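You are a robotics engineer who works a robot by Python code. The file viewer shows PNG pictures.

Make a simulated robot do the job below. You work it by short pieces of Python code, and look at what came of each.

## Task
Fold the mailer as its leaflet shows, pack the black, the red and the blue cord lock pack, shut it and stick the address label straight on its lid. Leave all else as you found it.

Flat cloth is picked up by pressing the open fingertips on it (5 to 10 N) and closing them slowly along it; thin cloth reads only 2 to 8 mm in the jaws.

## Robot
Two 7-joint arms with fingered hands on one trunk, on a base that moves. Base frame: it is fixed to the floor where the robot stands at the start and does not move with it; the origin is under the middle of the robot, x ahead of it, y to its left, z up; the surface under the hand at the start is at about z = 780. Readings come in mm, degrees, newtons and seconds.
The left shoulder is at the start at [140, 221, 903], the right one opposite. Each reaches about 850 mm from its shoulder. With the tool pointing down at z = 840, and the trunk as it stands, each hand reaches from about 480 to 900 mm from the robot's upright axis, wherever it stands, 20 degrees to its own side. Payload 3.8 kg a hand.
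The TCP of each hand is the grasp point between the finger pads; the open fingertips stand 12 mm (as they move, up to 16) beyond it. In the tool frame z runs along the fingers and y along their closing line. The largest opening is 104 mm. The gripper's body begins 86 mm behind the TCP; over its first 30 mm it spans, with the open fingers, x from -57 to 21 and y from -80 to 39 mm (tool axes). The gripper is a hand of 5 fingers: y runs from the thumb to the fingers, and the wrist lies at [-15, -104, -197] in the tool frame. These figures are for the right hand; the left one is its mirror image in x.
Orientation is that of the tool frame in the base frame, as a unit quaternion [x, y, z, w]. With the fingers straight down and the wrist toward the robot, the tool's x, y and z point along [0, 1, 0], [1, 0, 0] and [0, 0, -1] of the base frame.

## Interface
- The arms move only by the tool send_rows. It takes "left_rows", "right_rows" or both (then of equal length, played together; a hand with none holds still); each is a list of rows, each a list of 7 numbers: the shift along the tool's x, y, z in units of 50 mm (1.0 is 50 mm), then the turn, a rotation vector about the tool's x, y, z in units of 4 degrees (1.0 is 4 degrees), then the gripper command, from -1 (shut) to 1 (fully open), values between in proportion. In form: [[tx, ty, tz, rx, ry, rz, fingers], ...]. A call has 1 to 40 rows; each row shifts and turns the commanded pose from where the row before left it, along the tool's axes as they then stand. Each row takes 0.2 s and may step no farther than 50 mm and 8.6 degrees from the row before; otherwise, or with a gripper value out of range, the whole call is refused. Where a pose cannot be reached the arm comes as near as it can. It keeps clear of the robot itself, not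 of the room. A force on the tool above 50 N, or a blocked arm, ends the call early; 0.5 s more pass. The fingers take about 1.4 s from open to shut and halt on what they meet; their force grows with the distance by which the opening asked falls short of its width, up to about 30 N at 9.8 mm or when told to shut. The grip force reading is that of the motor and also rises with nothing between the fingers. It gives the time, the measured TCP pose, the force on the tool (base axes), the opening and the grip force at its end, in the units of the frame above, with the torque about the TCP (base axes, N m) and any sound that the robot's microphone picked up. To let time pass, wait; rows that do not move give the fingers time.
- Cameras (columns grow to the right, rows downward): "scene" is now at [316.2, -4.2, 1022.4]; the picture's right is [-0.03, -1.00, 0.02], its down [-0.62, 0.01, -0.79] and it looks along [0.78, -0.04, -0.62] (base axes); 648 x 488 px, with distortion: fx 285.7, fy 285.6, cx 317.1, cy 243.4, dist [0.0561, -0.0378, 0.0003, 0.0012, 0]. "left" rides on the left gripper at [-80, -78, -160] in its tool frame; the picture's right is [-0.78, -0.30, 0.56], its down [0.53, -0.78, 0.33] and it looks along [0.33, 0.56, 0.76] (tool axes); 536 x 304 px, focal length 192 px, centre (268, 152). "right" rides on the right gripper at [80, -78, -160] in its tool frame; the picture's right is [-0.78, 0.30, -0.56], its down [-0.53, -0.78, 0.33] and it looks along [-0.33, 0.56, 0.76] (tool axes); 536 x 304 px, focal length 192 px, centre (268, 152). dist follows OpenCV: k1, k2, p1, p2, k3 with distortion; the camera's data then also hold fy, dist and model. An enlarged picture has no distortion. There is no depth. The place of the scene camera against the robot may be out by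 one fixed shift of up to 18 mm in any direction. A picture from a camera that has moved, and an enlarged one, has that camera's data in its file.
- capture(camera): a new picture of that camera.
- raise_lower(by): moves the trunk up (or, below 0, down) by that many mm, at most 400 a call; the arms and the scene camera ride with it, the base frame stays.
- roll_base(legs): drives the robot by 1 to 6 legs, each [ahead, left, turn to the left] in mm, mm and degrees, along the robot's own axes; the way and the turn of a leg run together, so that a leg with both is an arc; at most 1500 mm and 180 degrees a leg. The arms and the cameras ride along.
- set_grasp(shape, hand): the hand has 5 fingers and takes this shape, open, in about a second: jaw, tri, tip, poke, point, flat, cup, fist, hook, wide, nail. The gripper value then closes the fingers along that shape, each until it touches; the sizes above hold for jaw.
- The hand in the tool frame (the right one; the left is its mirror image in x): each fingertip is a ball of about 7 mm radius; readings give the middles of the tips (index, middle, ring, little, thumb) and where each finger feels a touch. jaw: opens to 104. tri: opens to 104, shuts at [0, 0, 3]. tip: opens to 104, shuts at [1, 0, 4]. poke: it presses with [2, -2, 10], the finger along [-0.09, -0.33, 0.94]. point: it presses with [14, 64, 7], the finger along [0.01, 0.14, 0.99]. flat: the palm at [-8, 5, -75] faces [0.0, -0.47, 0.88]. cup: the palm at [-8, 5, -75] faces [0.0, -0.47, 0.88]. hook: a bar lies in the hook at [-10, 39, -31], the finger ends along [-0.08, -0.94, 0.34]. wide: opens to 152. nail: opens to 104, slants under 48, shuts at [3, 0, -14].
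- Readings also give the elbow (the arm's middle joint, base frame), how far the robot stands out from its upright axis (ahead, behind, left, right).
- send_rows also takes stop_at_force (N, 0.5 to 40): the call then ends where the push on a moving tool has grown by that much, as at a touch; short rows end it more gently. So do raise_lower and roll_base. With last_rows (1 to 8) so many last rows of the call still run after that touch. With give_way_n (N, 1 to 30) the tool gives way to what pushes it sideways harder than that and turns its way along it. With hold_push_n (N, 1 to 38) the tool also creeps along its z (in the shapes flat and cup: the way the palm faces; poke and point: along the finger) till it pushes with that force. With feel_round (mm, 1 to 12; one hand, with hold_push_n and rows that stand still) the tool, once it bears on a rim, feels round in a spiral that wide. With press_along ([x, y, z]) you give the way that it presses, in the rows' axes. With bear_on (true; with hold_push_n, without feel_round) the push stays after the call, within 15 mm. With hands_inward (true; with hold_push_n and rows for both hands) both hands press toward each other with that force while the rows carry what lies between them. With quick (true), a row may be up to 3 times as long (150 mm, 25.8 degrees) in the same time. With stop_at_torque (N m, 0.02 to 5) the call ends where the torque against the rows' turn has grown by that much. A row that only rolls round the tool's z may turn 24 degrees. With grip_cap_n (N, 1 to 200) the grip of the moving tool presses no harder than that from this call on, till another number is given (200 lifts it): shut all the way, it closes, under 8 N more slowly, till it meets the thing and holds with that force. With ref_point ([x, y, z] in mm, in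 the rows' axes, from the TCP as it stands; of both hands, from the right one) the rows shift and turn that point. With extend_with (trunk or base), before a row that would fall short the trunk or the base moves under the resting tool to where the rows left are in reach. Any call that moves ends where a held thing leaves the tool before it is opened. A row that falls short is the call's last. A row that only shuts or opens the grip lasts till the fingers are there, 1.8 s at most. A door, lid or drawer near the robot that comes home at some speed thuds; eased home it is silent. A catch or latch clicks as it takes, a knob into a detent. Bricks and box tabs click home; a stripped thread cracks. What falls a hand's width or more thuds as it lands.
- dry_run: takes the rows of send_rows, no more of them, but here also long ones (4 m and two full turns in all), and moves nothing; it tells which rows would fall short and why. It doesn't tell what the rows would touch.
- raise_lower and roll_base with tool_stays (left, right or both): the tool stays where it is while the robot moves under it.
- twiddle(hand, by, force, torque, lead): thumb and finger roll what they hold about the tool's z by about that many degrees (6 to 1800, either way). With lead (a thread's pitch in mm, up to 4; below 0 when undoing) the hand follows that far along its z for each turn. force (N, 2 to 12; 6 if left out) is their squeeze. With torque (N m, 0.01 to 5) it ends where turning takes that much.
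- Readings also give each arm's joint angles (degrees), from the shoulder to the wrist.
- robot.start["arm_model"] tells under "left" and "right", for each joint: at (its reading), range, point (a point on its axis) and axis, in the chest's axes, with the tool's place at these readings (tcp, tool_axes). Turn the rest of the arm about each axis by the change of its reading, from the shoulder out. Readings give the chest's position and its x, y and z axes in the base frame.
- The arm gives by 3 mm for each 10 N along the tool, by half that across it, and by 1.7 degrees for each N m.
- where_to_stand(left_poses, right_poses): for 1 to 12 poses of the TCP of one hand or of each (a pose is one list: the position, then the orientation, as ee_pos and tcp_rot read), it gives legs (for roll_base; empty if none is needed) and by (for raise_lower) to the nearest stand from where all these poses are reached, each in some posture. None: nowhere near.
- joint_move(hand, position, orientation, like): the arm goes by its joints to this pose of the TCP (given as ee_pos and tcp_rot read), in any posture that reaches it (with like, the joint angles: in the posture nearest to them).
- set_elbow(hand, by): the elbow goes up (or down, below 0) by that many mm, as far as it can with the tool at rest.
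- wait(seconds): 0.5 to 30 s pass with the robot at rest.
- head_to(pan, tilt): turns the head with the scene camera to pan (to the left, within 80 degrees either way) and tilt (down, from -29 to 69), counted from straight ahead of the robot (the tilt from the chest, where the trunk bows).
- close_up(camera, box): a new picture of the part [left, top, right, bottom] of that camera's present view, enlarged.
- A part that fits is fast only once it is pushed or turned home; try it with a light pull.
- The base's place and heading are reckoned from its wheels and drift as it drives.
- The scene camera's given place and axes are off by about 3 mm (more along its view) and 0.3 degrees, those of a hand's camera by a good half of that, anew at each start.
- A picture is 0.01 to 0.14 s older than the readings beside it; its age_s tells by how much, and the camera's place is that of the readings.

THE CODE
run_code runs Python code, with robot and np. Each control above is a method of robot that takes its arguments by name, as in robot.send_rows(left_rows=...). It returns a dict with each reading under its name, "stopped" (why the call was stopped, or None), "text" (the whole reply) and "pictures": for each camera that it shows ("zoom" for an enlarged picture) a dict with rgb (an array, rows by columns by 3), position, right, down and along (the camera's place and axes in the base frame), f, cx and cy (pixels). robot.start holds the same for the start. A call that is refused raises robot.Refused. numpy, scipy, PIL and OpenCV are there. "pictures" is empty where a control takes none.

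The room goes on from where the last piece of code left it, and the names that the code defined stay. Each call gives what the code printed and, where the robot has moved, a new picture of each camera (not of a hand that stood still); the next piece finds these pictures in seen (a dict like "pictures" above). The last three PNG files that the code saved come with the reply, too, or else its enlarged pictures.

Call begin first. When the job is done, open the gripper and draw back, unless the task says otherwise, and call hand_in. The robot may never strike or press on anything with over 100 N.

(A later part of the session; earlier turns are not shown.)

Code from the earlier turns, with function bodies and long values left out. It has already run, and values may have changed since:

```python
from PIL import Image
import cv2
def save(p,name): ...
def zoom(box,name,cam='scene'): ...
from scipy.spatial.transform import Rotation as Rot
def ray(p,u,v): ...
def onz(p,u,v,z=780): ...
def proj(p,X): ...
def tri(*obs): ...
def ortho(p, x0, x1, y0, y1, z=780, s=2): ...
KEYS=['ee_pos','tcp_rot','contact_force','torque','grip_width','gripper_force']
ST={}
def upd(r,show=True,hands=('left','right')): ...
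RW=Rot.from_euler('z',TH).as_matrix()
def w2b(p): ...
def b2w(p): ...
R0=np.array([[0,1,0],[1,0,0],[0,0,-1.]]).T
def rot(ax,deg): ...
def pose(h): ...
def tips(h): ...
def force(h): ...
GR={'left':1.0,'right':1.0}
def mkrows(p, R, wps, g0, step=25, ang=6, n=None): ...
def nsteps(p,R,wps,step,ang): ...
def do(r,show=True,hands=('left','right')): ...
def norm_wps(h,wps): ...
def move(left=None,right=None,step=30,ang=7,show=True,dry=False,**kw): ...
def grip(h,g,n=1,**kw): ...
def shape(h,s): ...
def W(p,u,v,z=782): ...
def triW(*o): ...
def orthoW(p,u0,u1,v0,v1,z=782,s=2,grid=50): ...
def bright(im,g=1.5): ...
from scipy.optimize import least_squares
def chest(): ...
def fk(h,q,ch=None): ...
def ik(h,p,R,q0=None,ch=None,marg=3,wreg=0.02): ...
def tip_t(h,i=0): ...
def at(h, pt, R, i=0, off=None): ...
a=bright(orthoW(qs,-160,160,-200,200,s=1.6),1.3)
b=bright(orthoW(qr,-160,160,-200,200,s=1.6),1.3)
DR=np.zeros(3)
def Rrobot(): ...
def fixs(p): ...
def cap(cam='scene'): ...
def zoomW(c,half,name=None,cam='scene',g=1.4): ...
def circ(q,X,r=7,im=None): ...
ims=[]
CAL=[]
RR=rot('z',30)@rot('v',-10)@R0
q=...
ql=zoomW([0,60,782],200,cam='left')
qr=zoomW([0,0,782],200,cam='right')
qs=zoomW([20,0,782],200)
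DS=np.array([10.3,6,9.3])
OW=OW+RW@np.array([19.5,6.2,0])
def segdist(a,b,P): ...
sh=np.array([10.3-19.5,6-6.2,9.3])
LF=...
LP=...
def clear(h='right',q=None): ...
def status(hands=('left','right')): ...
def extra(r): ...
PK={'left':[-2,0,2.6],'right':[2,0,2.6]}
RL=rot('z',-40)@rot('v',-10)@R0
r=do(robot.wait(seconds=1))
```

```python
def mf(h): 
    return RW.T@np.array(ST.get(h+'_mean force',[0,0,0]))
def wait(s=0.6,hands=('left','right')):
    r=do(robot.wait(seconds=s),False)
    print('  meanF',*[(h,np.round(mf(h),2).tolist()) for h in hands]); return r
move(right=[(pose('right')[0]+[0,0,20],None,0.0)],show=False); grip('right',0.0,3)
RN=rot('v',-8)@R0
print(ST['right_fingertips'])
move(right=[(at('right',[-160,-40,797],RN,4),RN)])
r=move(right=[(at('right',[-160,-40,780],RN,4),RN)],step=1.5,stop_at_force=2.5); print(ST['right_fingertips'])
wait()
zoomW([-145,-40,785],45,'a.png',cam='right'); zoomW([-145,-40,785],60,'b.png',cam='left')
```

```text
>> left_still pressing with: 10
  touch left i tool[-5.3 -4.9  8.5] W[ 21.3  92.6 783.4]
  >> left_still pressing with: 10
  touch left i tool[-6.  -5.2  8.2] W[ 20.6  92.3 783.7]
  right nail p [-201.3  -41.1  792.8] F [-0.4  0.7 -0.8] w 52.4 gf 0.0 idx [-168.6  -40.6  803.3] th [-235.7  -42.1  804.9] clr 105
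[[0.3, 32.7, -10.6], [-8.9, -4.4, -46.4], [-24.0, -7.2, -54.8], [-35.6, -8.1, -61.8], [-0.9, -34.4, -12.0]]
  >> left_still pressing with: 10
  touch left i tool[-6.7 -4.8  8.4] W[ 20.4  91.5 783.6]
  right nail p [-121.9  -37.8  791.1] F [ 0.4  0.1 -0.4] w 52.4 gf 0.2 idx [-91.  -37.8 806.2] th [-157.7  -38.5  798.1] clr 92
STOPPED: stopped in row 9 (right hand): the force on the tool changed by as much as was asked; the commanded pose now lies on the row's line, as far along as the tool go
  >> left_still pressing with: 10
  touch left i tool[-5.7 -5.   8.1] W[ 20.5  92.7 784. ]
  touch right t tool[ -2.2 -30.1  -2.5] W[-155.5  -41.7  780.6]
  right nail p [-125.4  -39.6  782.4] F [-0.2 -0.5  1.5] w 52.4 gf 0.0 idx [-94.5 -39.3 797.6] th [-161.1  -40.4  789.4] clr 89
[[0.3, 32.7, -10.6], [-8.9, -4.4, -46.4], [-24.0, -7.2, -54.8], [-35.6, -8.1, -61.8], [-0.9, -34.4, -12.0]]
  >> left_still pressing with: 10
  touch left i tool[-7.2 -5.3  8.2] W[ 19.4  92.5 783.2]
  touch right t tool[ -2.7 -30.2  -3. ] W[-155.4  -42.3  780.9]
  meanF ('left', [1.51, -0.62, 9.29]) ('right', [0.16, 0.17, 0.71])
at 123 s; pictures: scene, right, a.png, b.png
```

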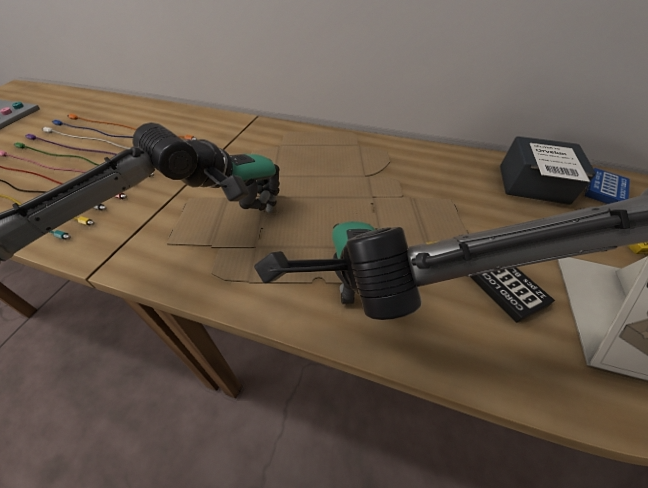

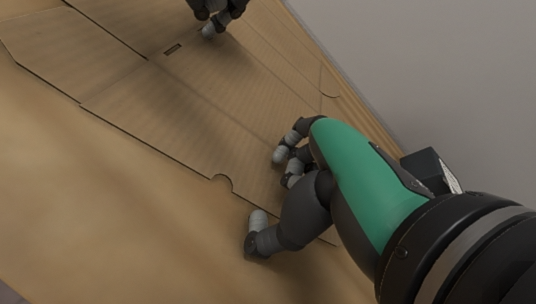

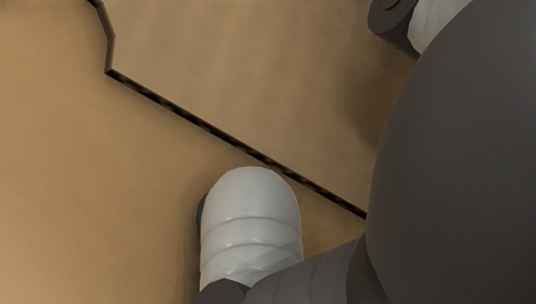

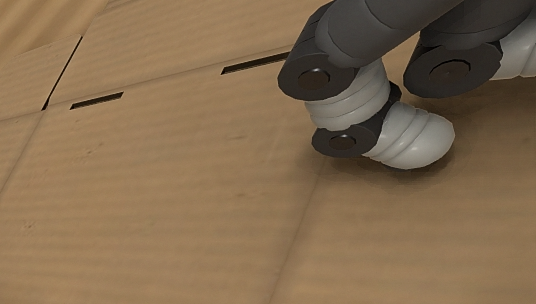

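```python
def rel(h,d,n=1,dR=None,show=True,**kw):
    p,R=pose(h); rows=mkrows(p,R,[(p+np.array(d,float),R if dR is None else dR@R,GR[h])],GR[h],n=[n])
    if 'press' in kw: kw['press_along']=[float(x) for x in R.T@np.array(kw.pop('press'),float)]
    return do(robot.send_rows(**{h+'_rows':rows},**kw),show,[h])
rel('right',[10,0,0],5,hold_push_n=2,press=[0,0,-1]); wait()
for i in range(3):
    rel('right',[2,0,0],2); wait()
zoomW([-145,-40,785],45,'a.png',cam='right')
```

```text
>> left_still pressing with: 10
  touch left i tool[-7.4 -7.8  7. ] W[ 17.3  94.1 783.5]
  touch right t tool[ -1.6 -30.2  -4. ] W[-146.6  -40.6  782. ]
  right nail p [-116.1  -39.   782.3] F [-3.4  0.2  2.9] w 52.6 gf 0.1 idx [-85.3 -38.6 797.4] th [-152.9  -39.1  789.6] clr 90
  >> left_still pressing with: 10
  touch left i tool[-7.5 -7.9  6.8] W[ 17.   94.2 783.6]
  touch right t tool[ -1.  -30.5  -4.3] W[-146.6  -41.3  781.2]
  meanF ('left', [3.02, -0.99, 9.07]) ('right', [-3.48, -0.74, 2.38])
  >> left_still pressing with: 10
  touch left i tool[-7.4 -7.5  7. ] W[ 15.8  92.  784.2]
  touch right t tool[  0.1 -29.8  -4.4] W[-143.8  -40.2  781.9]
  right nail p [-113.7  -40.3  781.6] F [-4.2 -2.2  2.9] w 51.5 gf 0.1 idx [-82.7 -39.9 796.6] th [-149.   -38.1  788.9] clr 88
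  >> left_still pressing with: 10
  touch left i tool[-7.3 -8.6  5.7] W[ 14.7  93.2 785.5]
  touch right t tool[  0.7 -29.7  -4.7] W[-143.8  -39.6  781.9]
  meanF ('left', [0.05, 0.36, 10.59]) ('right', [-4.11, -1.88, 1.47])
  >> left_still pressing with: 10
  touch left i tool[-7.  -7.6  6.9] W[ 18.   92.8 783.5]
  touch right t tool[ -0.2 -30.2  -4.8] W[-142.1  -41.4  780.3]
  right nail p [-111.5  -41.2  779.7] F [-2.8 -1.3  0.5] w 51.6 gf 0.1 idx [-80.6 -40.8 794.7] th [-146.5  -38.2  786.6] clr 88
  >> left_still pressing with: 10
  touch left i tool[-7.  -7.   6.6] W[ 18.4  92.4 783.9]
  touch right t tool[ -0.4 -29.7  -4.6] W[-141.4  -41.6  779.9]
  meanF ('left', [-0.27, 1.03, 10.89]) ('right', [-3.48, -0.85, 0.57])
  >> left_still pressing with: 10
  touch left i tool[-7.6 -6.4  8.2] W[ 18.6  91.6 782.5]
  touch right t tool[ -0.1 -30.8  -4.5] W[-142.5  -39.5  781.5]
  right nail p [-111.3  -39.4  781.2] F [-3.3 -0.5  2.6] w 51.3 gf 0.1 idx [-80.4 -39.1 796.1] th [-146.2  -36.9  788.6] clr 88
  >> left_still pressing with: 10
  touch left i tool[-6.7 -5.5  7.9] W[ 19.9  91.7 783.1]
  touch right t tool[ -0.8 -29.8  -5. ] W[-141.1  -40.4  781.7]
  meanF ('left', [0.47, 1.07, 10.82]) ('right', [-3.66, -0.79, 1.7])
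at 129 s; pictures: scene, right, a.png
```

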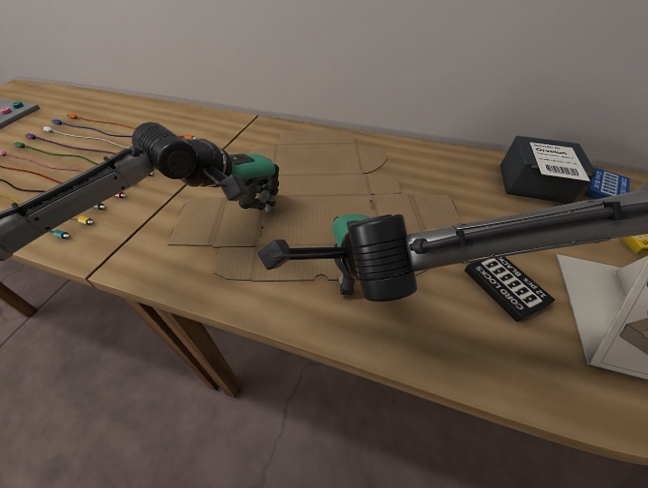

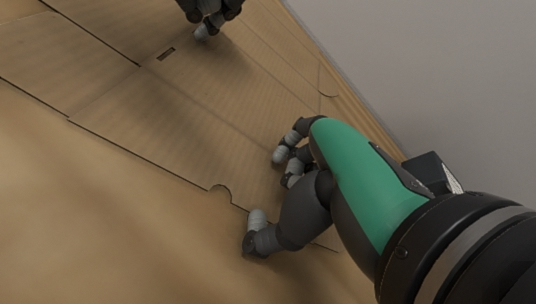

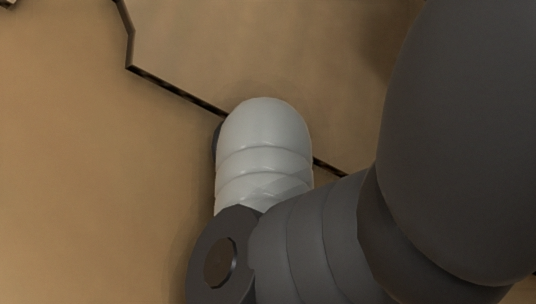

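```python
rel('right',[0.5,0,6],3); wait(hands=['right'])
rel('right',[1.5,0,9],3); wait(hands=['right'])
zoomW([-140,-40,795],60,'a.png',cam='right'); zoomW([-100,60,790],150,'b.png')
```

```text
>> left_still pressing with: 10
  touch left i tool[-7.7 -6.1  7.9] W[ 19.   91.2 783. ]
  right nail p [-108.9  -41.6  787.8] F [-0.2 -0.2 -0.3] w 51.0 gf 0.1 idx [-78.1 -41.2 803. ] th [-143.2  -39.7  794.1] clr 90
  >> left_still pressing with: 10
  touch left i tool[-7.1 -5.9  8.1] W[ 19.4  91.6 782.6]
  meanF ('right', [-0.03, 0.12, -0.1])
  >> left_still pressing with: 10
  touch left i tool[-6.8 -6.   8.1] W[ 19.8  91.7 782.8]
  right nail p [-107.6  -38.9  796.4] F [ 0.  -0.5  0.7] w 51.0 gf 0.1 idx [-76.8 -38.5 811.6] th [-142.9  -39.2  803.7] clr 92
  >> left_still pressing with: 10
  touch left i tool[-6.9 -6.7  7.3] W[ 18.   91.7 783.7]
  meanF ('right', [-0.03, 0.14, 0.21])
at 133 s; pictures: scene, right, a.png, b.png
```

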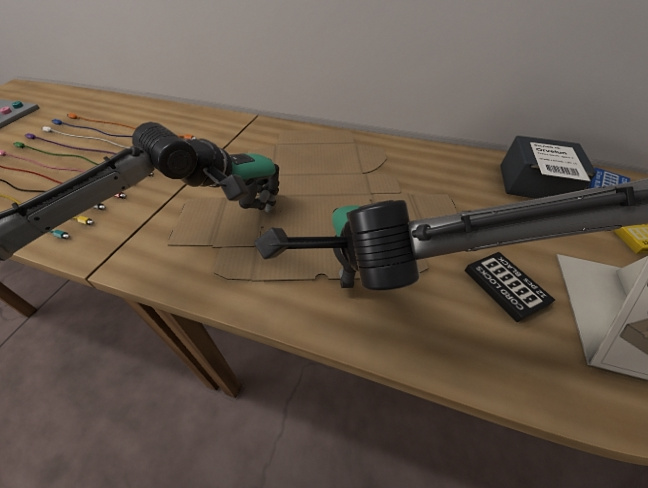

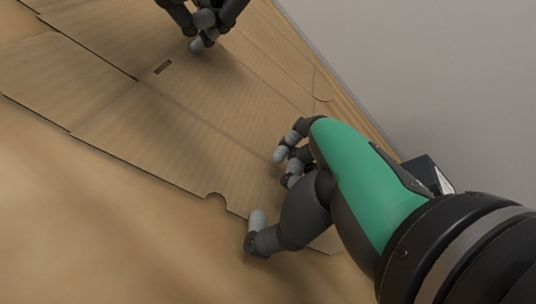

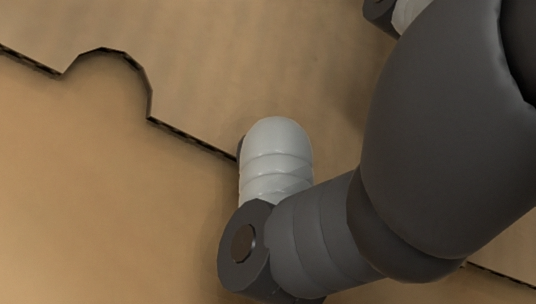

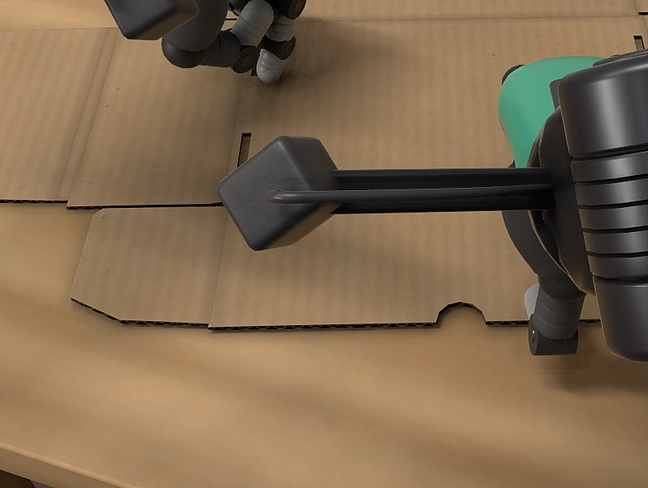

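```python
def extra(r):
    if r.get('stopped'): print('STOPPED:',r['stopped'][:160])
    for l in r['text'].split('\n'):
        k=l.split(':')[0]
        if 'joints allow a turn' in k or 'mean force' in k or 'still pressing' in k or l==r.get('stopped'): continue
        if k in('left_touch','right_touch'):
            h=k[:-6]
            if h in QUIET: continue
            p,R=pose(h); out=[]
            for nm,c in zip('imrlt',r[k]):
                if isinstance(c,(list,tuple,np.ndarray)): out.append('%s W%s'%(nm,R@np.array(c)+p))
            print('  touch',h,*out); continue
        if not any(k==h+'_'+x for h in('left','right') for x in KEYS+['shape','fingertips','joint angles','elbow']) and k not in('t','trunk travel left (down, up)','robot x, y, heading','stands out','chest position','chest axes','head pan, tilt'): print('  >>',l)
QUIET=set()
rel('right',[-25,0,15],3); rel('left',[0,0,45],3)
shape('left','jaw'); 
RL=rot('z',-70)@R0
move(left=[([25,25,820],RL,0.4)]); grip('left',0.4,3)
move(left=[([25,25,785],RL)],step=3,stop_at_force=3)
rel('left',[0,0,0],8,hold_push_n=20,bear_on=True); print(tips('left'))
q=zoomW([-40,0,782],260); Image.fromarray(bright(orthoW(q,-170,100,-280,280,s=2),1.3)).save('a.png')
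```

```text
touch left i W[ 19.1  91.6 783.7]
  right nail p [-131.7  -39.7  810.6] F [1.  0.5 0.2] w 51.0 gf 0.1 idx [-100.9  -39.4  825.8] th [-167.   -40.1  817.9] clr 105
  left poke p [ 24.8  96.2 830.7] F [ 0.3  0.3 -0.4] w 0.0 gf 0.1 idx [ 23.6  93.7 826.5] th [ 13.5  97.5 870.1] 
  left jaw p [ 26.6  23.4 819.8] F [-0.2 -0.1  0.3] w 72.6 gf 0.0 idx [ 35.4 -19.6 815.8] th [ 10.5  65.8 817.4] 
  left jaw p [ 26.5  23.7 819.8] F [-0.5  0.4  0.5] w 71.9 gf 0.0 idx [ 35.5 -19.3 815.8] th [ 11.7  64.7 816.4] 
STOPPED: stopped in row 11 (left hand): the force on the tool changed by as much as was asked; the commanded pose now lies on the row's line, as far along as the tool go
  touch left m W[ 48.3 -14.4 782.8]
  left jaw p [ 24.6  24.3 794.7] F [-0.3 -0.3  1.9] w 71.8 gf 0.0 idx [ 33.5 -18.7 790.8] th [  9.8  65.3 791.2] 
  touch left m W[ 48.4 -14.6 782.9] t W[  6.   69.2 783.5]
  left jaw p [ 25.9  23.4 794.7] F [ 2.1  1.1 20.4] w 75.2 gf 3.4 idx [ 34.8 -19.4 790.8] th [ 11.4  64.5 790.7] 
[[ 34.8 -19.4 790.8]
 [ 51.8 -12.5 790.9]
 [ 65.9  -8.8 795.8]
 [ 81.2  -4.3 809.4]
 [ 11.4  64.5 790.7]]
at 143 s; pictures: scene, right, left, a.png
```

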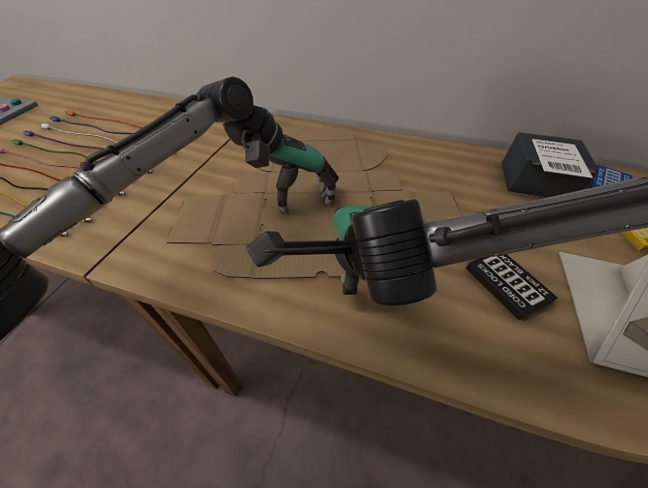

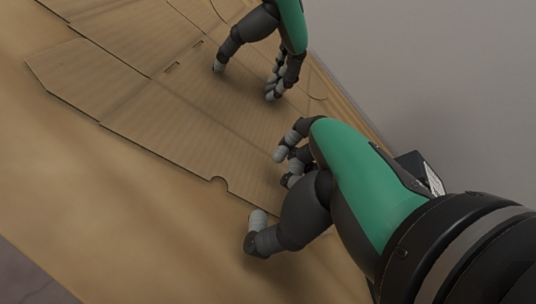

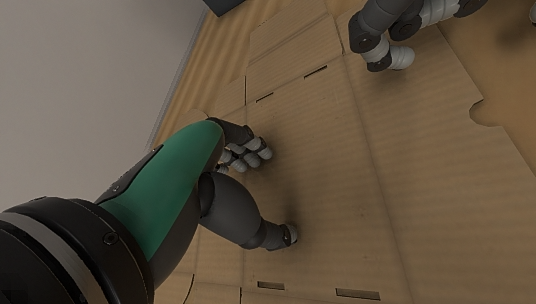

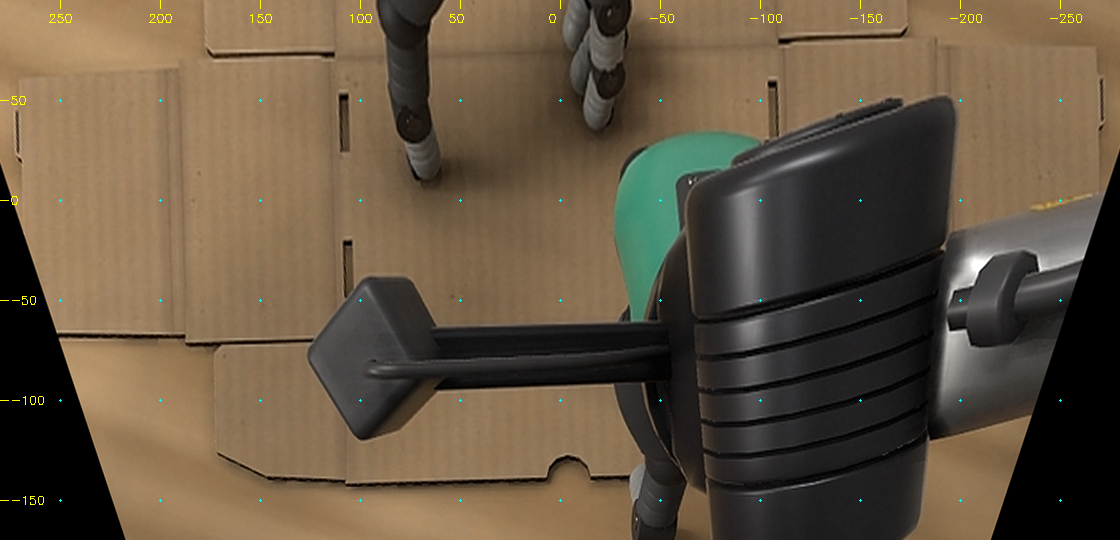

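```python
QUIET={'left'}
RN=rot('z',1.5)@rot('v',-16)@R0
move(right=[(at('right',[-153,-35,797],RN,4),RN)])
r=move(right=[(at('right',[-153,-35,780],RN,4),RN)],step=1.5,stop_at_force=2.5)
rel('right',[0,0,0],3,hold_push_n=3,press=[0,0,-1])
for i in range(5):
    rel('right',[3,0,0],2); wait(0.5,['right'])
    if mf('right')[0]<-6: break
zoomW([-140,-35,785],45,'a.png',cam='right')
```

```text
right nail p [-114.3  -34.8  794.8] F [ 0.3  0.3 -0.8] w 51.0 gf 0.1 idx [-85.7 -33.9 813.9] th [-150.2  -36.   797.4] clr 85
STOPPED: stopped in row 9 (right hand): the force on the tool changed by as much as was asked; the commanded pose now lies on the row's line, as far along as the tool go
  touch right t W[-153.   -36.6  780.2]
  right nail p [-115.9  -32.7  785.7] F [0.5 1.2 0.8] w 52.3 gf 0.1 idx [-87.3 -31.9 804.8] th [-151.9  -33.8  788.3] clr 79
  touch right t W[-153.1  -37.3  779.8]
  right nail p [-116.   -32.7  785.3] F [ 0.4 -0.3  2.1] w 51.3 gf 0.1 idx [-87.4 -31.7 804.4] th [-151.9  -33.9  787.9] clr 79
  touch right t W[-153.1  -36.4  779.7]
  right nail p [-115.6  -32.7  785. ] F [-1.7  0.3  5.1] w 51.6 gf 0.1 idx [-87.  -31.8 804. ] th [-152.2  -33.8  788. ] clr 79
  touch right t W[-153.9  -35.9  779.9]
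  meanF ('right', [-1.52, 0.37, 4.88])
  touch right t W[-147.5  -38.   780.1]
  right nail p [-110.1  -33.8  785.5] F [-1.8 -1.5  3.5] w 51.3 gf 0.1 idx [-81.5 -32.8 804.6] th [-145.   -33.5  787.6] clr 79
  touch right t W[-146.7  -38.1  780.6]
  meanF ('right', [-0.83, -1.23, 4.19])
  touch right t W[-147.2  -34.7  780.5]
  right nail p [-109.6  -33.2  785.9] F [-1.9 -1.3  5.9] w 51.4 gf 0.0 idx [-80.9 -32.1 804.9] th [-146.3  -32.1  788. ] clr 80
  touch right t W[-145.   -35.2  781. ]
  meanF ('right', [-2.95, -1.09, 4.65])
  touch right t W[-142.2  -33.3  780.7]
  right nail p [-108.4  -33.   785.5] F [-6.7 -1.7  5.2] w 52.2 gf 0.1 idx [-79.7 -32.  804.4] th [-145.1  -31.9  787.6] clr 79
  touch right t W[-143.   -32.6  780.5]
  meanF ('right', [-7.13, -1.9, 4.92])
at 152 s; pictures: scene, right, left, a.png
```

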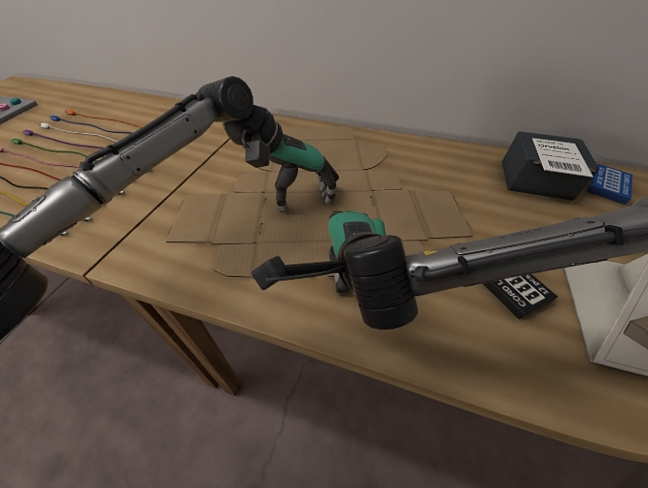

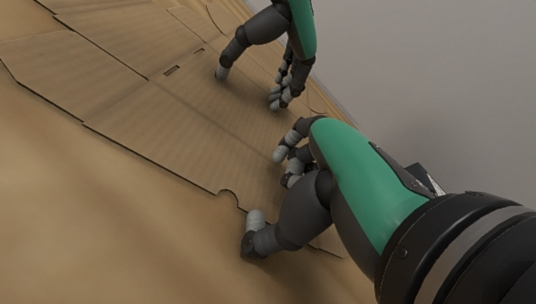

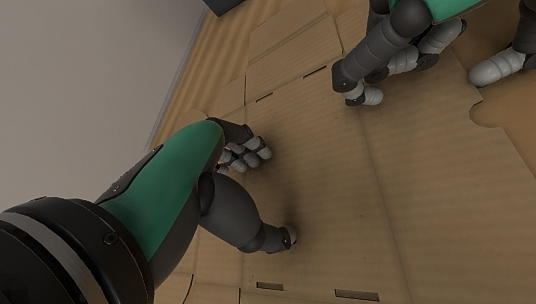

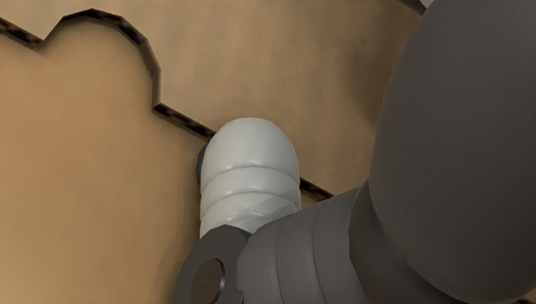

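```python
z0=zoomW([-138,-35,785],40,'a.png',cam='left')
rel('right',[0,0,8],4,hold_push_n=6,press=[1,0,0]); wait(0.5,['right'])
zoomW([-138,-35,790],40,'b.png',cam='left')
```

```text
touch right t W[-140.7  -31.4  785.6]
  right nail p [-109.3  -32.9  789.1] F [-6.3 -0.6 -0.9] w 52.2 gf 0.0 idx [-80.7 -31.8 808.1] th [-146.2  -31.9  790.9] clr 80
  touch right t W[-139.8  -32.4  785.6]
  meanF ('right', [-5.8, -1.24, -1.04])
at 154 s; pictures: scene, right, a.png, b.png
```

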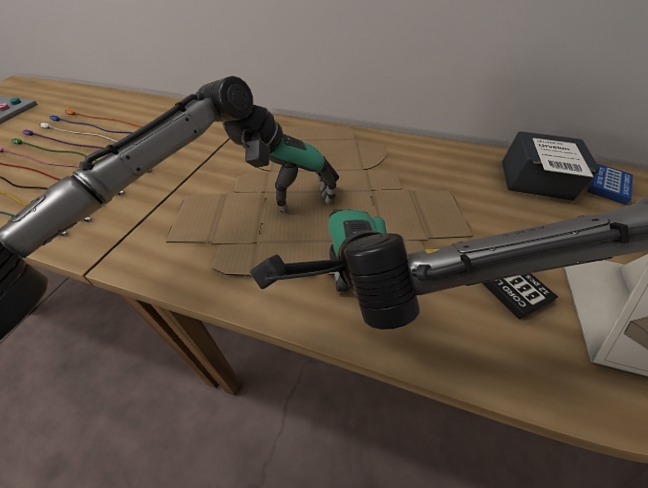

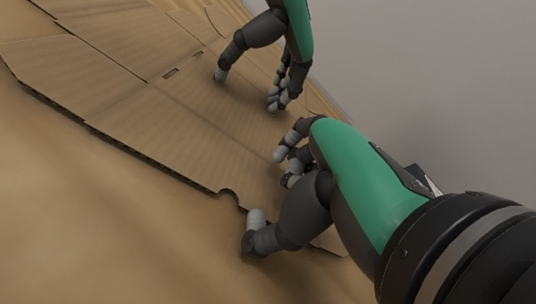

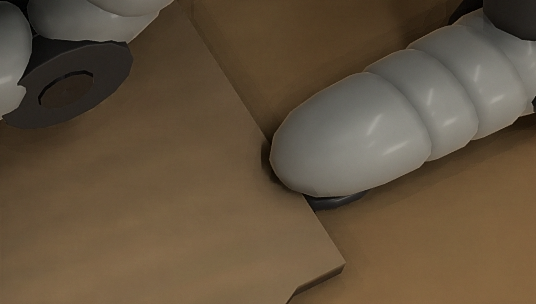

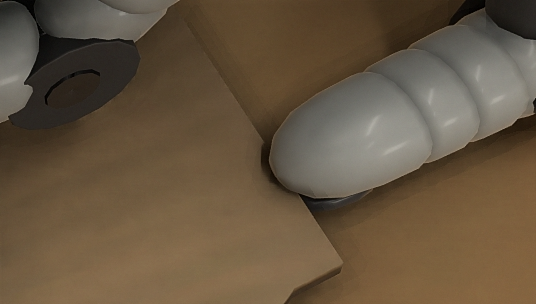

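```python
def arcdir(a): a=np.radians(a); return np.array([-np.cos(a),0,np.sin(a)])
a=3
for a1 in (12,22,32,42):
    rel('right',73*(arcdir(a1)-arcdir(a)),5,hold_push_n=5,press=-arcdir((a+a1)/2),show=True); wait(0.5,['right']); a=a1
    if np.linalg.norm(mf('right'))<1.5: break
zoomW([-120,-35,820],60,'b.png',cam='left')
```

```text
touch right t W[-137.9  -32.2  797.5]
  right nail p [-107.9  -33.9  801.8] F [-4.1 -0.1 -1.2] w 52.3 gf 0.0 idx [-79.3 -32.9 820.8] th [-144.2  -33.4  803.7] clr 84
  touch right t W[-138.3  -32.3  797.9]
  meanF ('right', [-4.31, -0.68, -1.37])
  touch right t W[-133.7  -27.1  809. ]
  right nail p [-103.9  -32.8  812.3] F [-4.3 -0.8 -2.3] w 51.2 gf 0.2 idx [-75.3 -31.8 831.3] th [-140.2  -32.3  814.2] clr 88
  touch right t W[-134.6  -26.6  809. ]
  meanF ('right', [-4.64, -0.43, -2.57])
  touch right t W[-128.2  -26.5  822.3]
  right nail p [-97.9 -31.7 824. ] F [-4.7 -0.9 -1.8] w 51.3 gf 0.1 idx [-69.3 -30.7 843. ] th [-134.2  -31.2  825.9] clr 92
  touch right t W[-129.2  -26.8  821.9]
  meanF ('right', [-5.29, -1.29, -1.0])
  touch right t W[-120.   -29.9  831.2]
  right nail p [-88.8 -33.2 834.4] F [-4.4  0.  -0.1] w 51.5 gf 0.0 idx [-60.2 -32.1 853.3] th [-125.1  -32.6  836.4] clr 95
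  touch right t W[-119.   -29.3  831.3]
  meanF ('right', [-5.15, -0.85, -0.23])
at 162 s; pictures: scene, right, b.png
```

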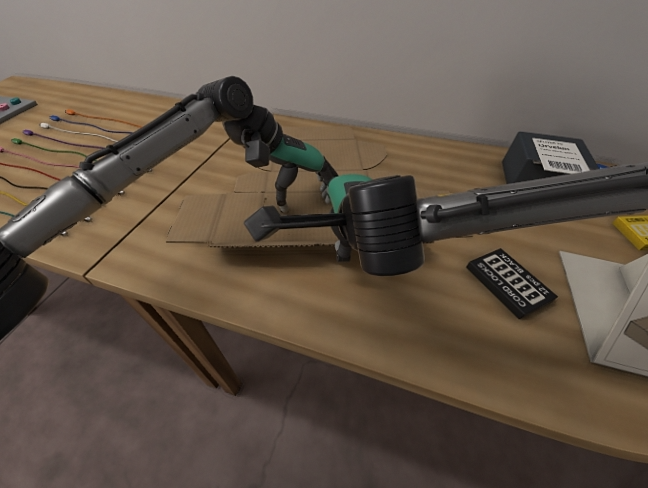

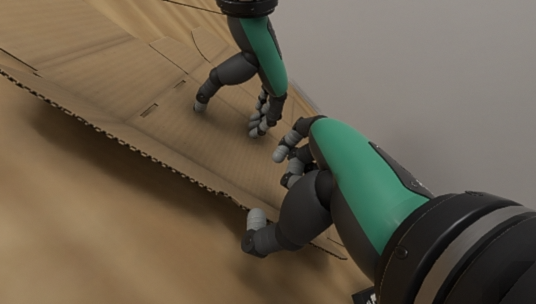

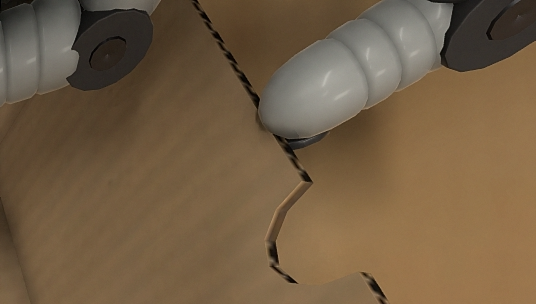

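```python
rel('right',[-35,0,0],7); wait(0.5,['right'])
move(right=[([-150,-110,900],rot('v',-10)@R0)])
qs=zoomW([-100,40,800],170,'a.png'); ql=zoomW([-120,0,800],100,'b.png',cam='left'); qr=zoomW([-120,60,800],140,'c.png',cam='right')
```

```text
right nail p [-121.9  -32.9  835.5] F [-0.6  0.3 -0.8] w 52.3 gf 0.0 idx [-93.4 -31.8 854.6] th [-157.7  -34.3  837.7] clr 97
  meanF ('right', [-0.21, 0.49, 0.12])
  right nail p [-148.  -110.7  901.5] F [ 0.2 -0.2 -0.1] w 52.3 gf 0.1 idx [-117.7 -110.3  917.7] th [-183.5 -110.9  907.2] clr 155
at 166 s; pictures: scene, right, a.png, b.png, c.png
```

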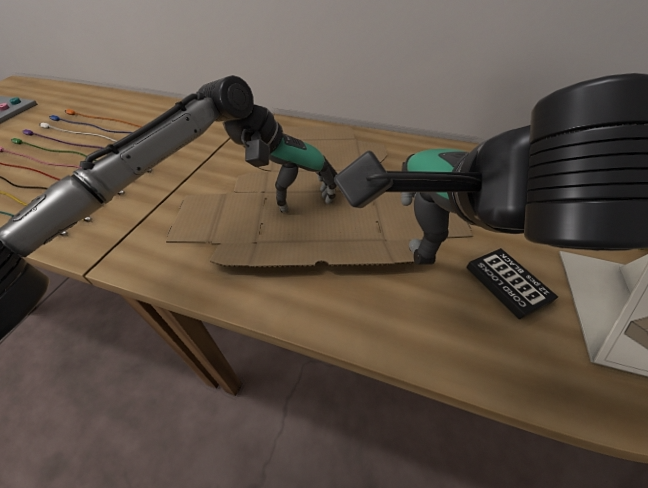

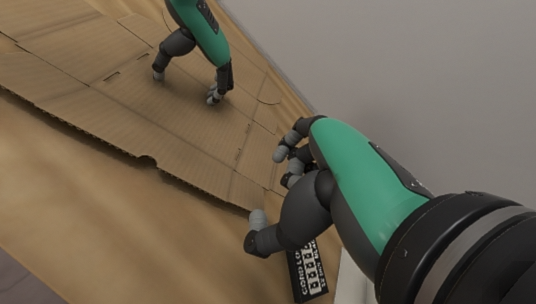

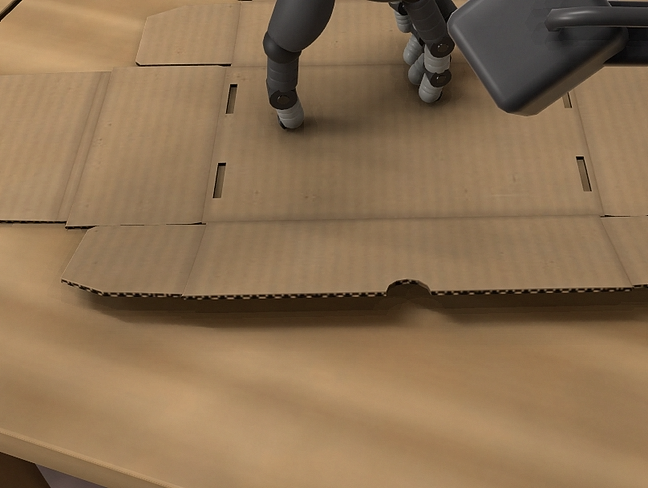

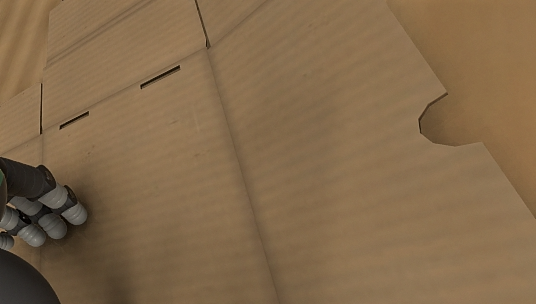

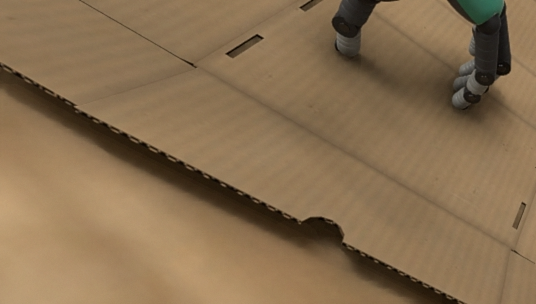

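```python
def T_(R=np.eye(3),t=(0,0,0)):
    M=np.eye(4);M[:3,:3]=R;M[:3,3]=t;return M
def hinge(pt,ax,deg):
    R=rot(ax,deg);pt=np.array(pt,float);return T_(R,pt-R@pt)
BU,BV,HW,EV=69.7,114.,74.3,110.7
UL=BU+74.2; UT=UL+136.5; LV=102.5; SV=190.; SP=196.5; FV=269.
OUT={'base':[(-BU,-BV),(-BU,BV),(BU,BV),(BU,-BV)],
 'F':[(-BU,-EV),(-BU,EV),(-BU-HW,EV),(-BU-HW,10.5),(-BU-HW+10.5,0),(-BU-HW,-10.5),(-BU-HW,-EV)],
 'B':[(BU,-EV),(BU,EV),(UL,EV),(UL,-EV)],
 'lid':[(UL,-LV),(UL,LV),(UT,LV),(UT,-LV)],
 'tuck':[(UT,-98),(UT,98),(UT+52,98),(UT+64,92),(UT+70,80),(UT+70,-80),(UT+64,-92),(UT+52,-98)]}
for s,n in((1,'L'),(-1,'R')):
    OUT['eF'+n]=[(-BU-3,s*EV),(-BU-3,s*175.3),(-BU-57,s*175.3),(-BU-70,s*150),(-BU-72,s*EV)]
    OUT['eB'+n]=[(BU+3,s*EV),(BU+3,s*175.3),(BU+57,s*175.3),(BU+70,s*150),(BU+72,s*EV)]
    OUT['S'+n]=[(-BU,s*BV),(-BU,s*SV),(BU,s*SV),(BU,s*BV)]
    OUT['sp'+n]=[(-67,s*SV),(-67,s*SP),(67,s*SP),(67,s*SV)]
    OUT['I'+n]=[(-67,s*SP),(-64,s*FV),(64,s*FV),(67,s*SP)]
    OUT['w'+n]=[(UL+3,s*LV),(UL+6,s*118),(UL+17,s*135),(UL+36,s*153),(UL+60,s*169),(UL+108,s*169),(UT-5,s*LV)]
    OUT['slotA'+n]=[(22.5,s*105),(51,s*105),(51,s*109.5),(22.5,s*109.5)]
    OUT['slotB'+n]=[(-22.5,s*105),(-51,s*105),(-51,s*109.5),(-22.5,s*109.5)]
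M=dict(x=5.5,y=-0.8,yaw=1.4,z=782,pitch=0,roll=0,F=0,B=0,lid=0,tuck=0,eFL=0,eFR=0,eBL=0,eBR=0,SL=0,SR=0,spL=0,spR=0,IL=0,IR=0,wL=0,wR=0)
def frames(m=None):
    m=m or M;T={}
    T['base']=T_(rot('z',m['yaw'])@rot('v',m['pitch'])@rot('u',m['roll']),(m['x'],m['y'],m['z']))
    T['F']=T['base']@hinge((-BU,0,0),'v',m['F']);T['B']=T['base']@hinge((BU,0,0),'v',-m['B'])
    T['lid']=T['B']@hinge((UL,0,0),'v',-m['lid']);T['tuck']=T['lid']@hinge((UT,0,0),'v',-m['tuck'])
    for s,n in((1,'L'),(-1,'R')):
        T['eF'+n]=T['F']@hinge((0,s*EV,0),'u',s*m['eF'+n]);T['eB'+n]=T['B']@hinge((0,s*EV,0),'u',s*m['eB'+n])
        T['S'+n]=T['base']@hinge((0,s*BV,0),'u',s*m['S'+n]);T['sp'+n]=T['S'+n]@hinge((0,s*SV,0),'u',s*m['sp'+n]);T['I'+n]=T['sp'+n]@hinge((0,s*SP,0),'u',s*m['I'+n])
        T['w'+n]=T['lid']@hinge((0,s*LV,0),'u',s*m['w'+n]);T['slotA'+n]=T['slotB'+n]=T['base']
    return T
def mp(panel,u,v,w=0,m=None): return (frames(m)[panel]@[u,v,w,1])[:3]
def overlay(q,name=None,m=None,g=1.4,only=None):
    im=bright(q['rgb'],g).copy();T=frames(m)
    for k,o in OUT.items():
        if only and k not in only: continue
        X=np.array([(T[k]@[u,v,0,1])[:3] for u,v in o]); Xb=X@RW.T+OW
        if ((Xb-q['position'])@q['along']).min()<10: continue
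        uv=proj(q,Xb)
        if np.abs(uv).max()<1e4: cv2.polylines(im,[np.round(uv*16).astype(np.int32)],True,(0,255,255),1,cv2.LINE_AA,4)
    if name: Image.fromarray(im).save(name)
    return im
def fit(obs,free,apply=True):
    def f(x):
        m=dict(M,**dict(zip(free,x)));T=frames(m);e=[]
        for q,pn,(u,v),px in obs:
            X=w2b((T[pn]@[u,v,0,1])[:3]);o,d=ray(q,*px);e+=list(np.cross(d,X-o))
        return np.array(e)
    s=least_squares(f,[M[k] for k in free]);res=dict(zip(free,np.round(s.x,1).tolist()))
    print(res,'err',np.linalg.norm(s.fun.reshape(-1,3),axis=1))
    if apply: M.update(res)
fit([(qs,'base',(51,105),(237,84)),(qs,'base',(-51,105),(222,198)),(qs,'base',(-51,-105),(583,191)),(qs,'F',(-BU-HW,10.5),(387,293)),(qs,'F',(-BU-HW,EV),(181,295)),(ql,'F',(-BU-HW,-10.5),(447,95)),(qs,'eFL',(-BU-57,175.3),(62,280))],['x','y','yaw','F','eFL'])
overlay(qs,'a.png');overlay(ql,'b.png');overlay(qr,'c.png')
```

```text
{'x': 5.0, 'y': -0.5, 'yaw': 1.5, 'F': 18.9, 'eFL': -0.8} err [0.3 0.9 0.5 0.5 0.8 0.1 0.6]
at 166 s; pictures: a.png, b.png, c.png
```

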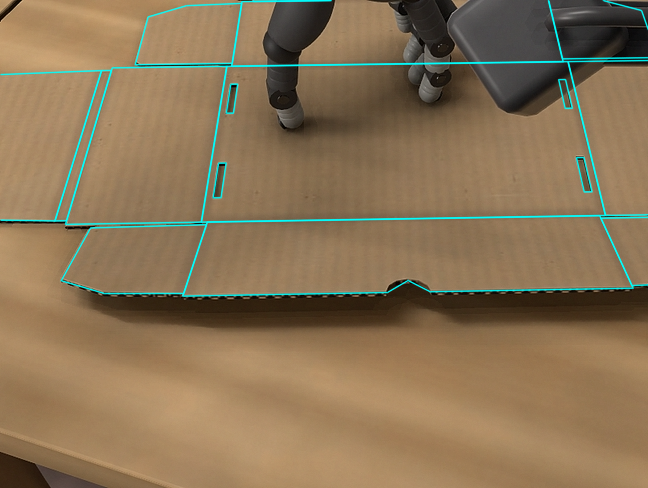

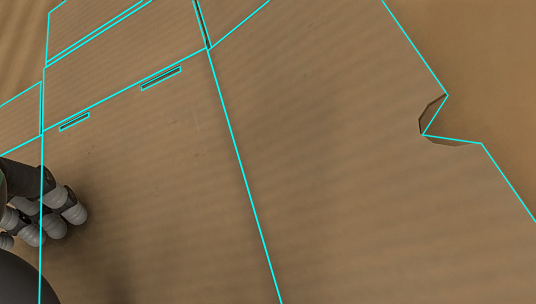

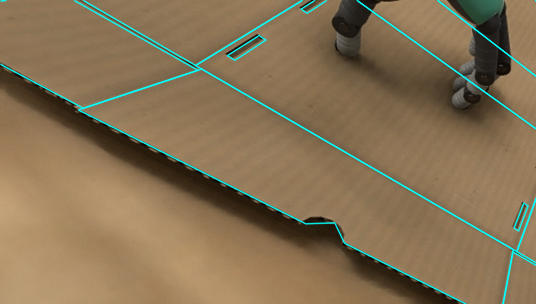

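```python
def thF(a,r=65,v=-70,off=10.5):  # thumb centre on the outer face of the front wall at angle a
    return mp('F',-BU-r,v,-off,dict(M,F=a))
RN=rot('z',1.5)@rot('v',-14)@R0
TT=np.array([-0.9,-34.4,-12.0])
move(right=[(at('right',[-160,-70,830],RN,off=TT),RN),(at('right',[-155,-70,792],RN,off=TT),RN),(at('right',[-132,-70,792],RN,off=TT),RN)])
for a1 in (30,45,60,75,90,100,110):
    move(right=[(at('right',thF(a1),RN,off=TT),RN)],step=5); wait(0.5,['right'])
qs=zoomW([-60,60,820],150,'a.png'); ql=zoomW([-50,-30,830],100,'b.png',cam='left'); qr=zoomW([-60,60,820],140,'c.png',cam='right')
M['F']=110; overlay(qs,'a.png');overlay(ql,'b.png');overlay(qr,'c.png')
```

```text
right nail p [-97.6 -67.4 787.6] F [ 0.2 -0.2  1. ] w 52.3 gf 0.1 idx [-68.4 -66.4 805.8] th [-133.4  -68.6  791. ] clr 95
  touch right t W[-123.1  -71.7  808.9]
  right nail p [-89.6 -71.1 799.7] F [-0.5  1.3 -1. ] w 52.4 gf 0.1 idx [-60.5 -69.8 817.9] th [-126.3  -71.9  802.3] clr 99
  touch right t W[-123.1  -70.4  808.4]
  meanF ('right', [-1.24, 1.02, -0.83])
  touch right t W[-110.8  -72.3  824.1]
  right nail p [-78.8 -71.1 816.5] F [-2.4  1.7 -3.5] w 52.5 gf 0.1 idx [-49.7 -70.3 834.7] th [-114.   -72.1  820. ] clr 100
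  touch right t W[-110.1  -71.7  824.8]
  meanF ('right', [-1.59, 1.0, -3.88])
  touch right t W[-99.5 -70.3 836.2]
  right nail p [-69.  -71.  829.5] F [-3.1 -1.8 -4. ] w 51.2 gf 0.1 idx [-39.9 -69.8 847.9] th [-104.6  -69.2  832.3] clr 102
  touch right t W[-99.4 -70.4 836.6]
  meanF ('right', [-1.58, -1.03, -3.16])
  touch right t W[-83.4 -72.6 847.3]
  right nail p [-53.1 -73.9 841.1] F [-3.   0.6 -3.3] w 51.2 gf 0.0 idx [-23.9 -73.  859.3] th [-88.6 -72.5 844.8] clr 102
  touch right t W[-82.7 -72.1 847.1]
  meanF ('right', [-2.83, 0.05, -2.77])
  touch right t W[-67.9 -69.2 846.8]
  right nail p [-38.1 -70.  842.9] F [-2.9 -1.2 -1. ] w 51.4 gf 0.1 idx [ -9.  -69.  861.1] th [-73.8 -69.8 846.3] clr 100
  touch right t W[-67.5 -69.3 848. ]
  meanF ('right', [-2.98, -1.58, -0.41])
  touch right t W[-54.3 -71.5 842.2]
  right nail p [-24.2 -69.8 845. ] F [-3.5 -0.4 -0.9] w 51.2 gf 0.0 idx [  4.9 -68.4 863.2] th [-60.3 -67.7 847.9] clr 98
  touch right t W[-54.7 -70.9 841.9]
  meanF ('right', [-3.7, -0.78, -0.54])
  touch right t W[-45.7 -71.1 841.3]
  right nail p [-16.4 -69.5 845.3] F [-2.1  0.8 -0.1] w 51.2 gf 0.0 idx [ 12.9 -68.5 863.2] th [-52.4 -67.1 848.6] clr 96
  touch right t W[-45.9 -70.7 841.3]
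  meanF ('right', [-2.94, 1.01, 0.6])
at 180 s; pictures: scene, right, a.png, b.png, c.png
```

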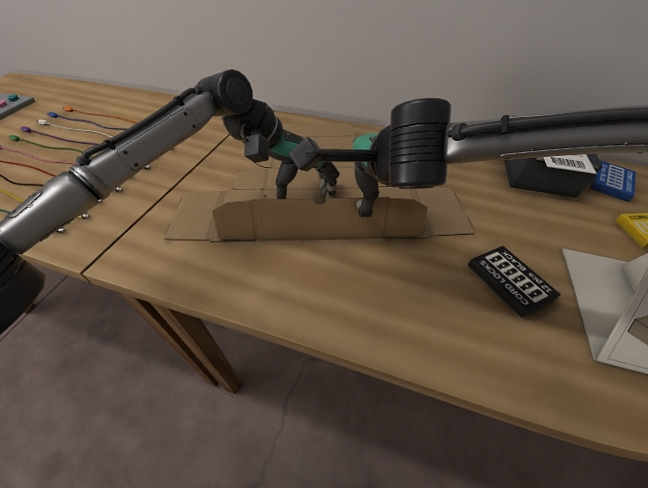

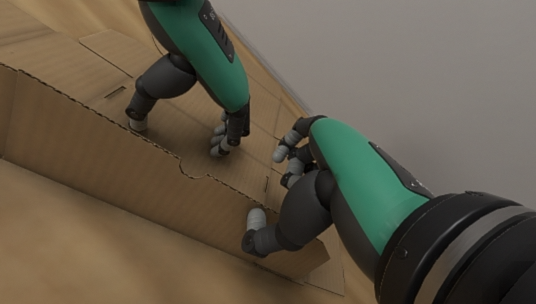

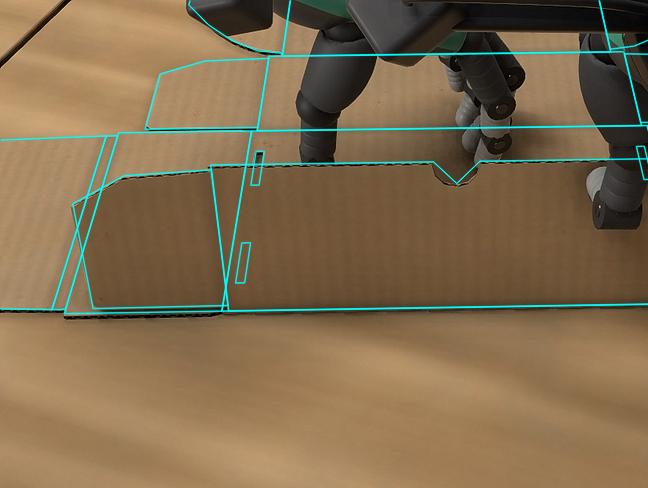

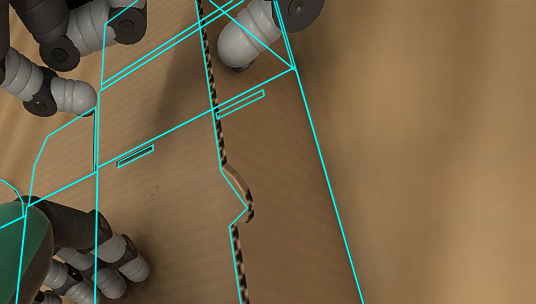

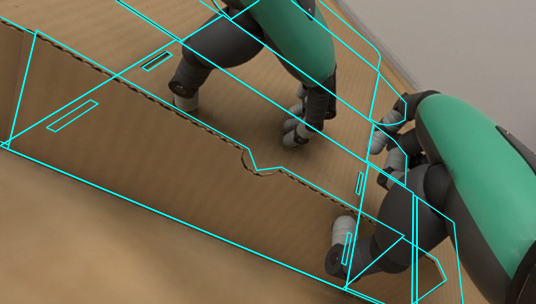

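```python
move(right=[(at('right',thF(90),RN,off=TT),RN),(at('right',thF(65),RN,off=TT)+[-5,0,5],RN)],step=6); wait(2,['right'])
qs=zoomW([-60,60,820],150); ql=zoomW([-70,-30,830],100,cam='left')
M['F']=85; overlay(qs,'a.png',only=['F','eFL','eFR','base']);overlay(ql,'b.png',only=['F','eFL','eFR','base'])
```

```text
right nail p [-68.2 -72.7 836.8] F [ 1.   0.2 -0.6] w 52.2 gf 0.1 idx [-39.1 -71.7 855. ] th [-104.4  -73.6  839.9] clr 106
  meanF ('right', [0.23, 0.08, 0.05])
at 184 s; pictures: scene, right, a.png, b.png
```

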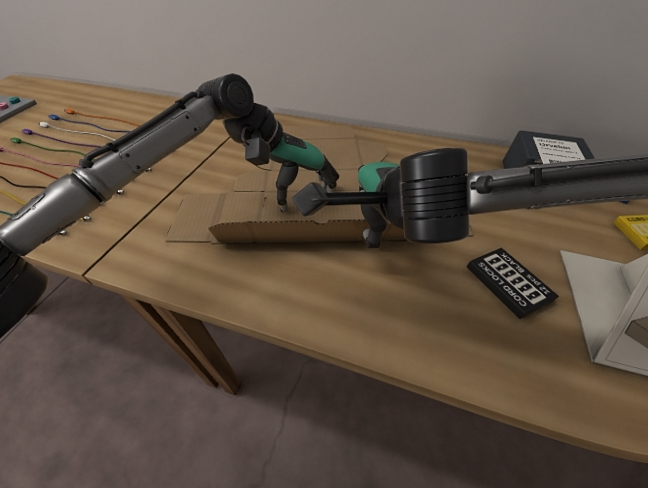

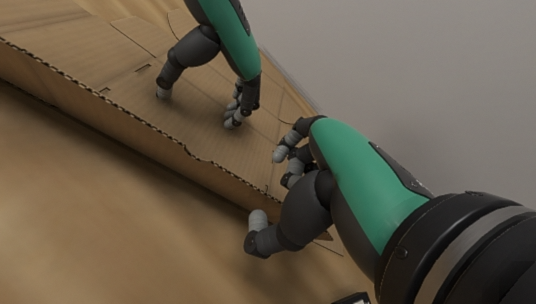

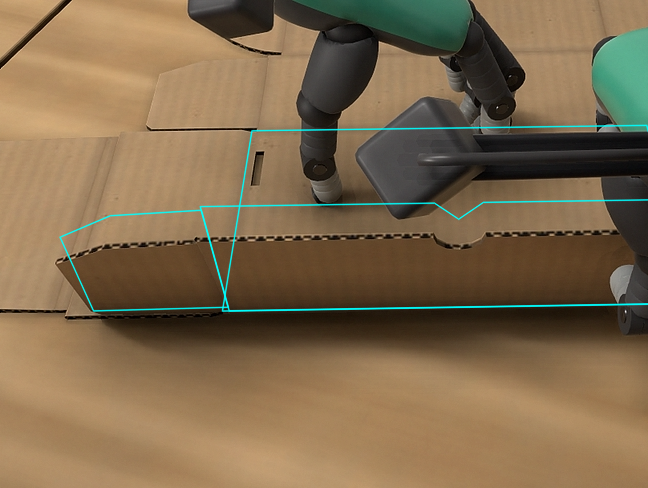

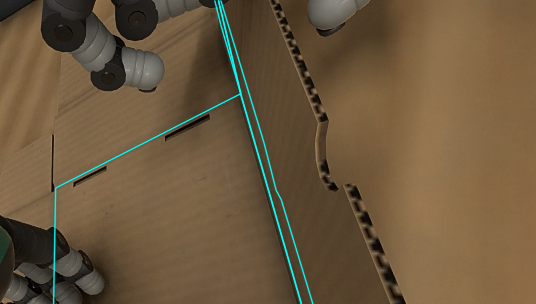

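```python
fit([(qs,'F',(-BU-HW,10.5),(433,233)),(ql,'F',(-BU-HW,-10.5),(318,122))],['F'])
move(right=[(at('right',thF(65,v=-88)+[-5,0,0],RN,off=TT),RN)],show=False)
move(right=[(at('right',thF(a,v=-88,r=63),RN,off=TT),RN) for a in (80,95,110,120)],step=5); wait(0.5,['right'])
move(right=[(at('right',thF(a,v=-88,r=63),RN,off=TT),RN) for a in (130,)],step=4); wait(1,['right'])
ql=zoomW([-30,-30,830],100,cam='left');M['F']=130;overlay(ql,'c.png',only=['F','eFL','eFR','base'])
move(right=[(at('right',thF(a,v=-88,r=63),RN,off=TT),RN) for a in (115,100,85,72)],step=6); wait(2,['right'])
qs=zoomW([-60,60,820],150); ql=zoomW([-70,-30,830],100,cam='left')
M['F']=88; overlay(qs,'a.png',only=['F','eFL','eFR','base']);overlay(ql,'b.png',only=['F','eFL','eFR','base'])
```

```text
{'F': 73.3} err [0.9 1.2]
  touch right t W[-32.3 -88.  834.1]
  right nail p [ -3.  -84.4 838.7] F [-3.   0.1  0.5] w 52.3 gf 0.0 idx [ 26.1 -83.3 856.8] th [-38.6 -83.7 843.1] clr 88
  touch right t W[-33.9 -89.2 833.5]
  meanF ('right', [-3.19, -0.54, 1.33])
  touch right t W[-24.9 -88.  831.9]
  right nail p [  6.  -87.7 835.9] F [-4.3  0.6  1.7] w 52.3 gf 0.0 idx [ 35.2 -86.6 854. ] th [-31.  -85.5 839.4] clr 86
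  touch right t W[-23.7 -88.5 831.7]
  meanF ('right', [-3.79, 0.41, 1.24])
  right nail p [-54.7 -88.8 833.6] F [-0.8 -0.8 -0.1] w 52.1 gf 0.0 idx [-25.6 -87.7 851.8] th [-90.8 -90.  837.6] clr 102
  meanF ('right', [-0.03, 0.1, -0.05])
at 196 s; pictures: scene, right, c.png, a.png, b.png
```

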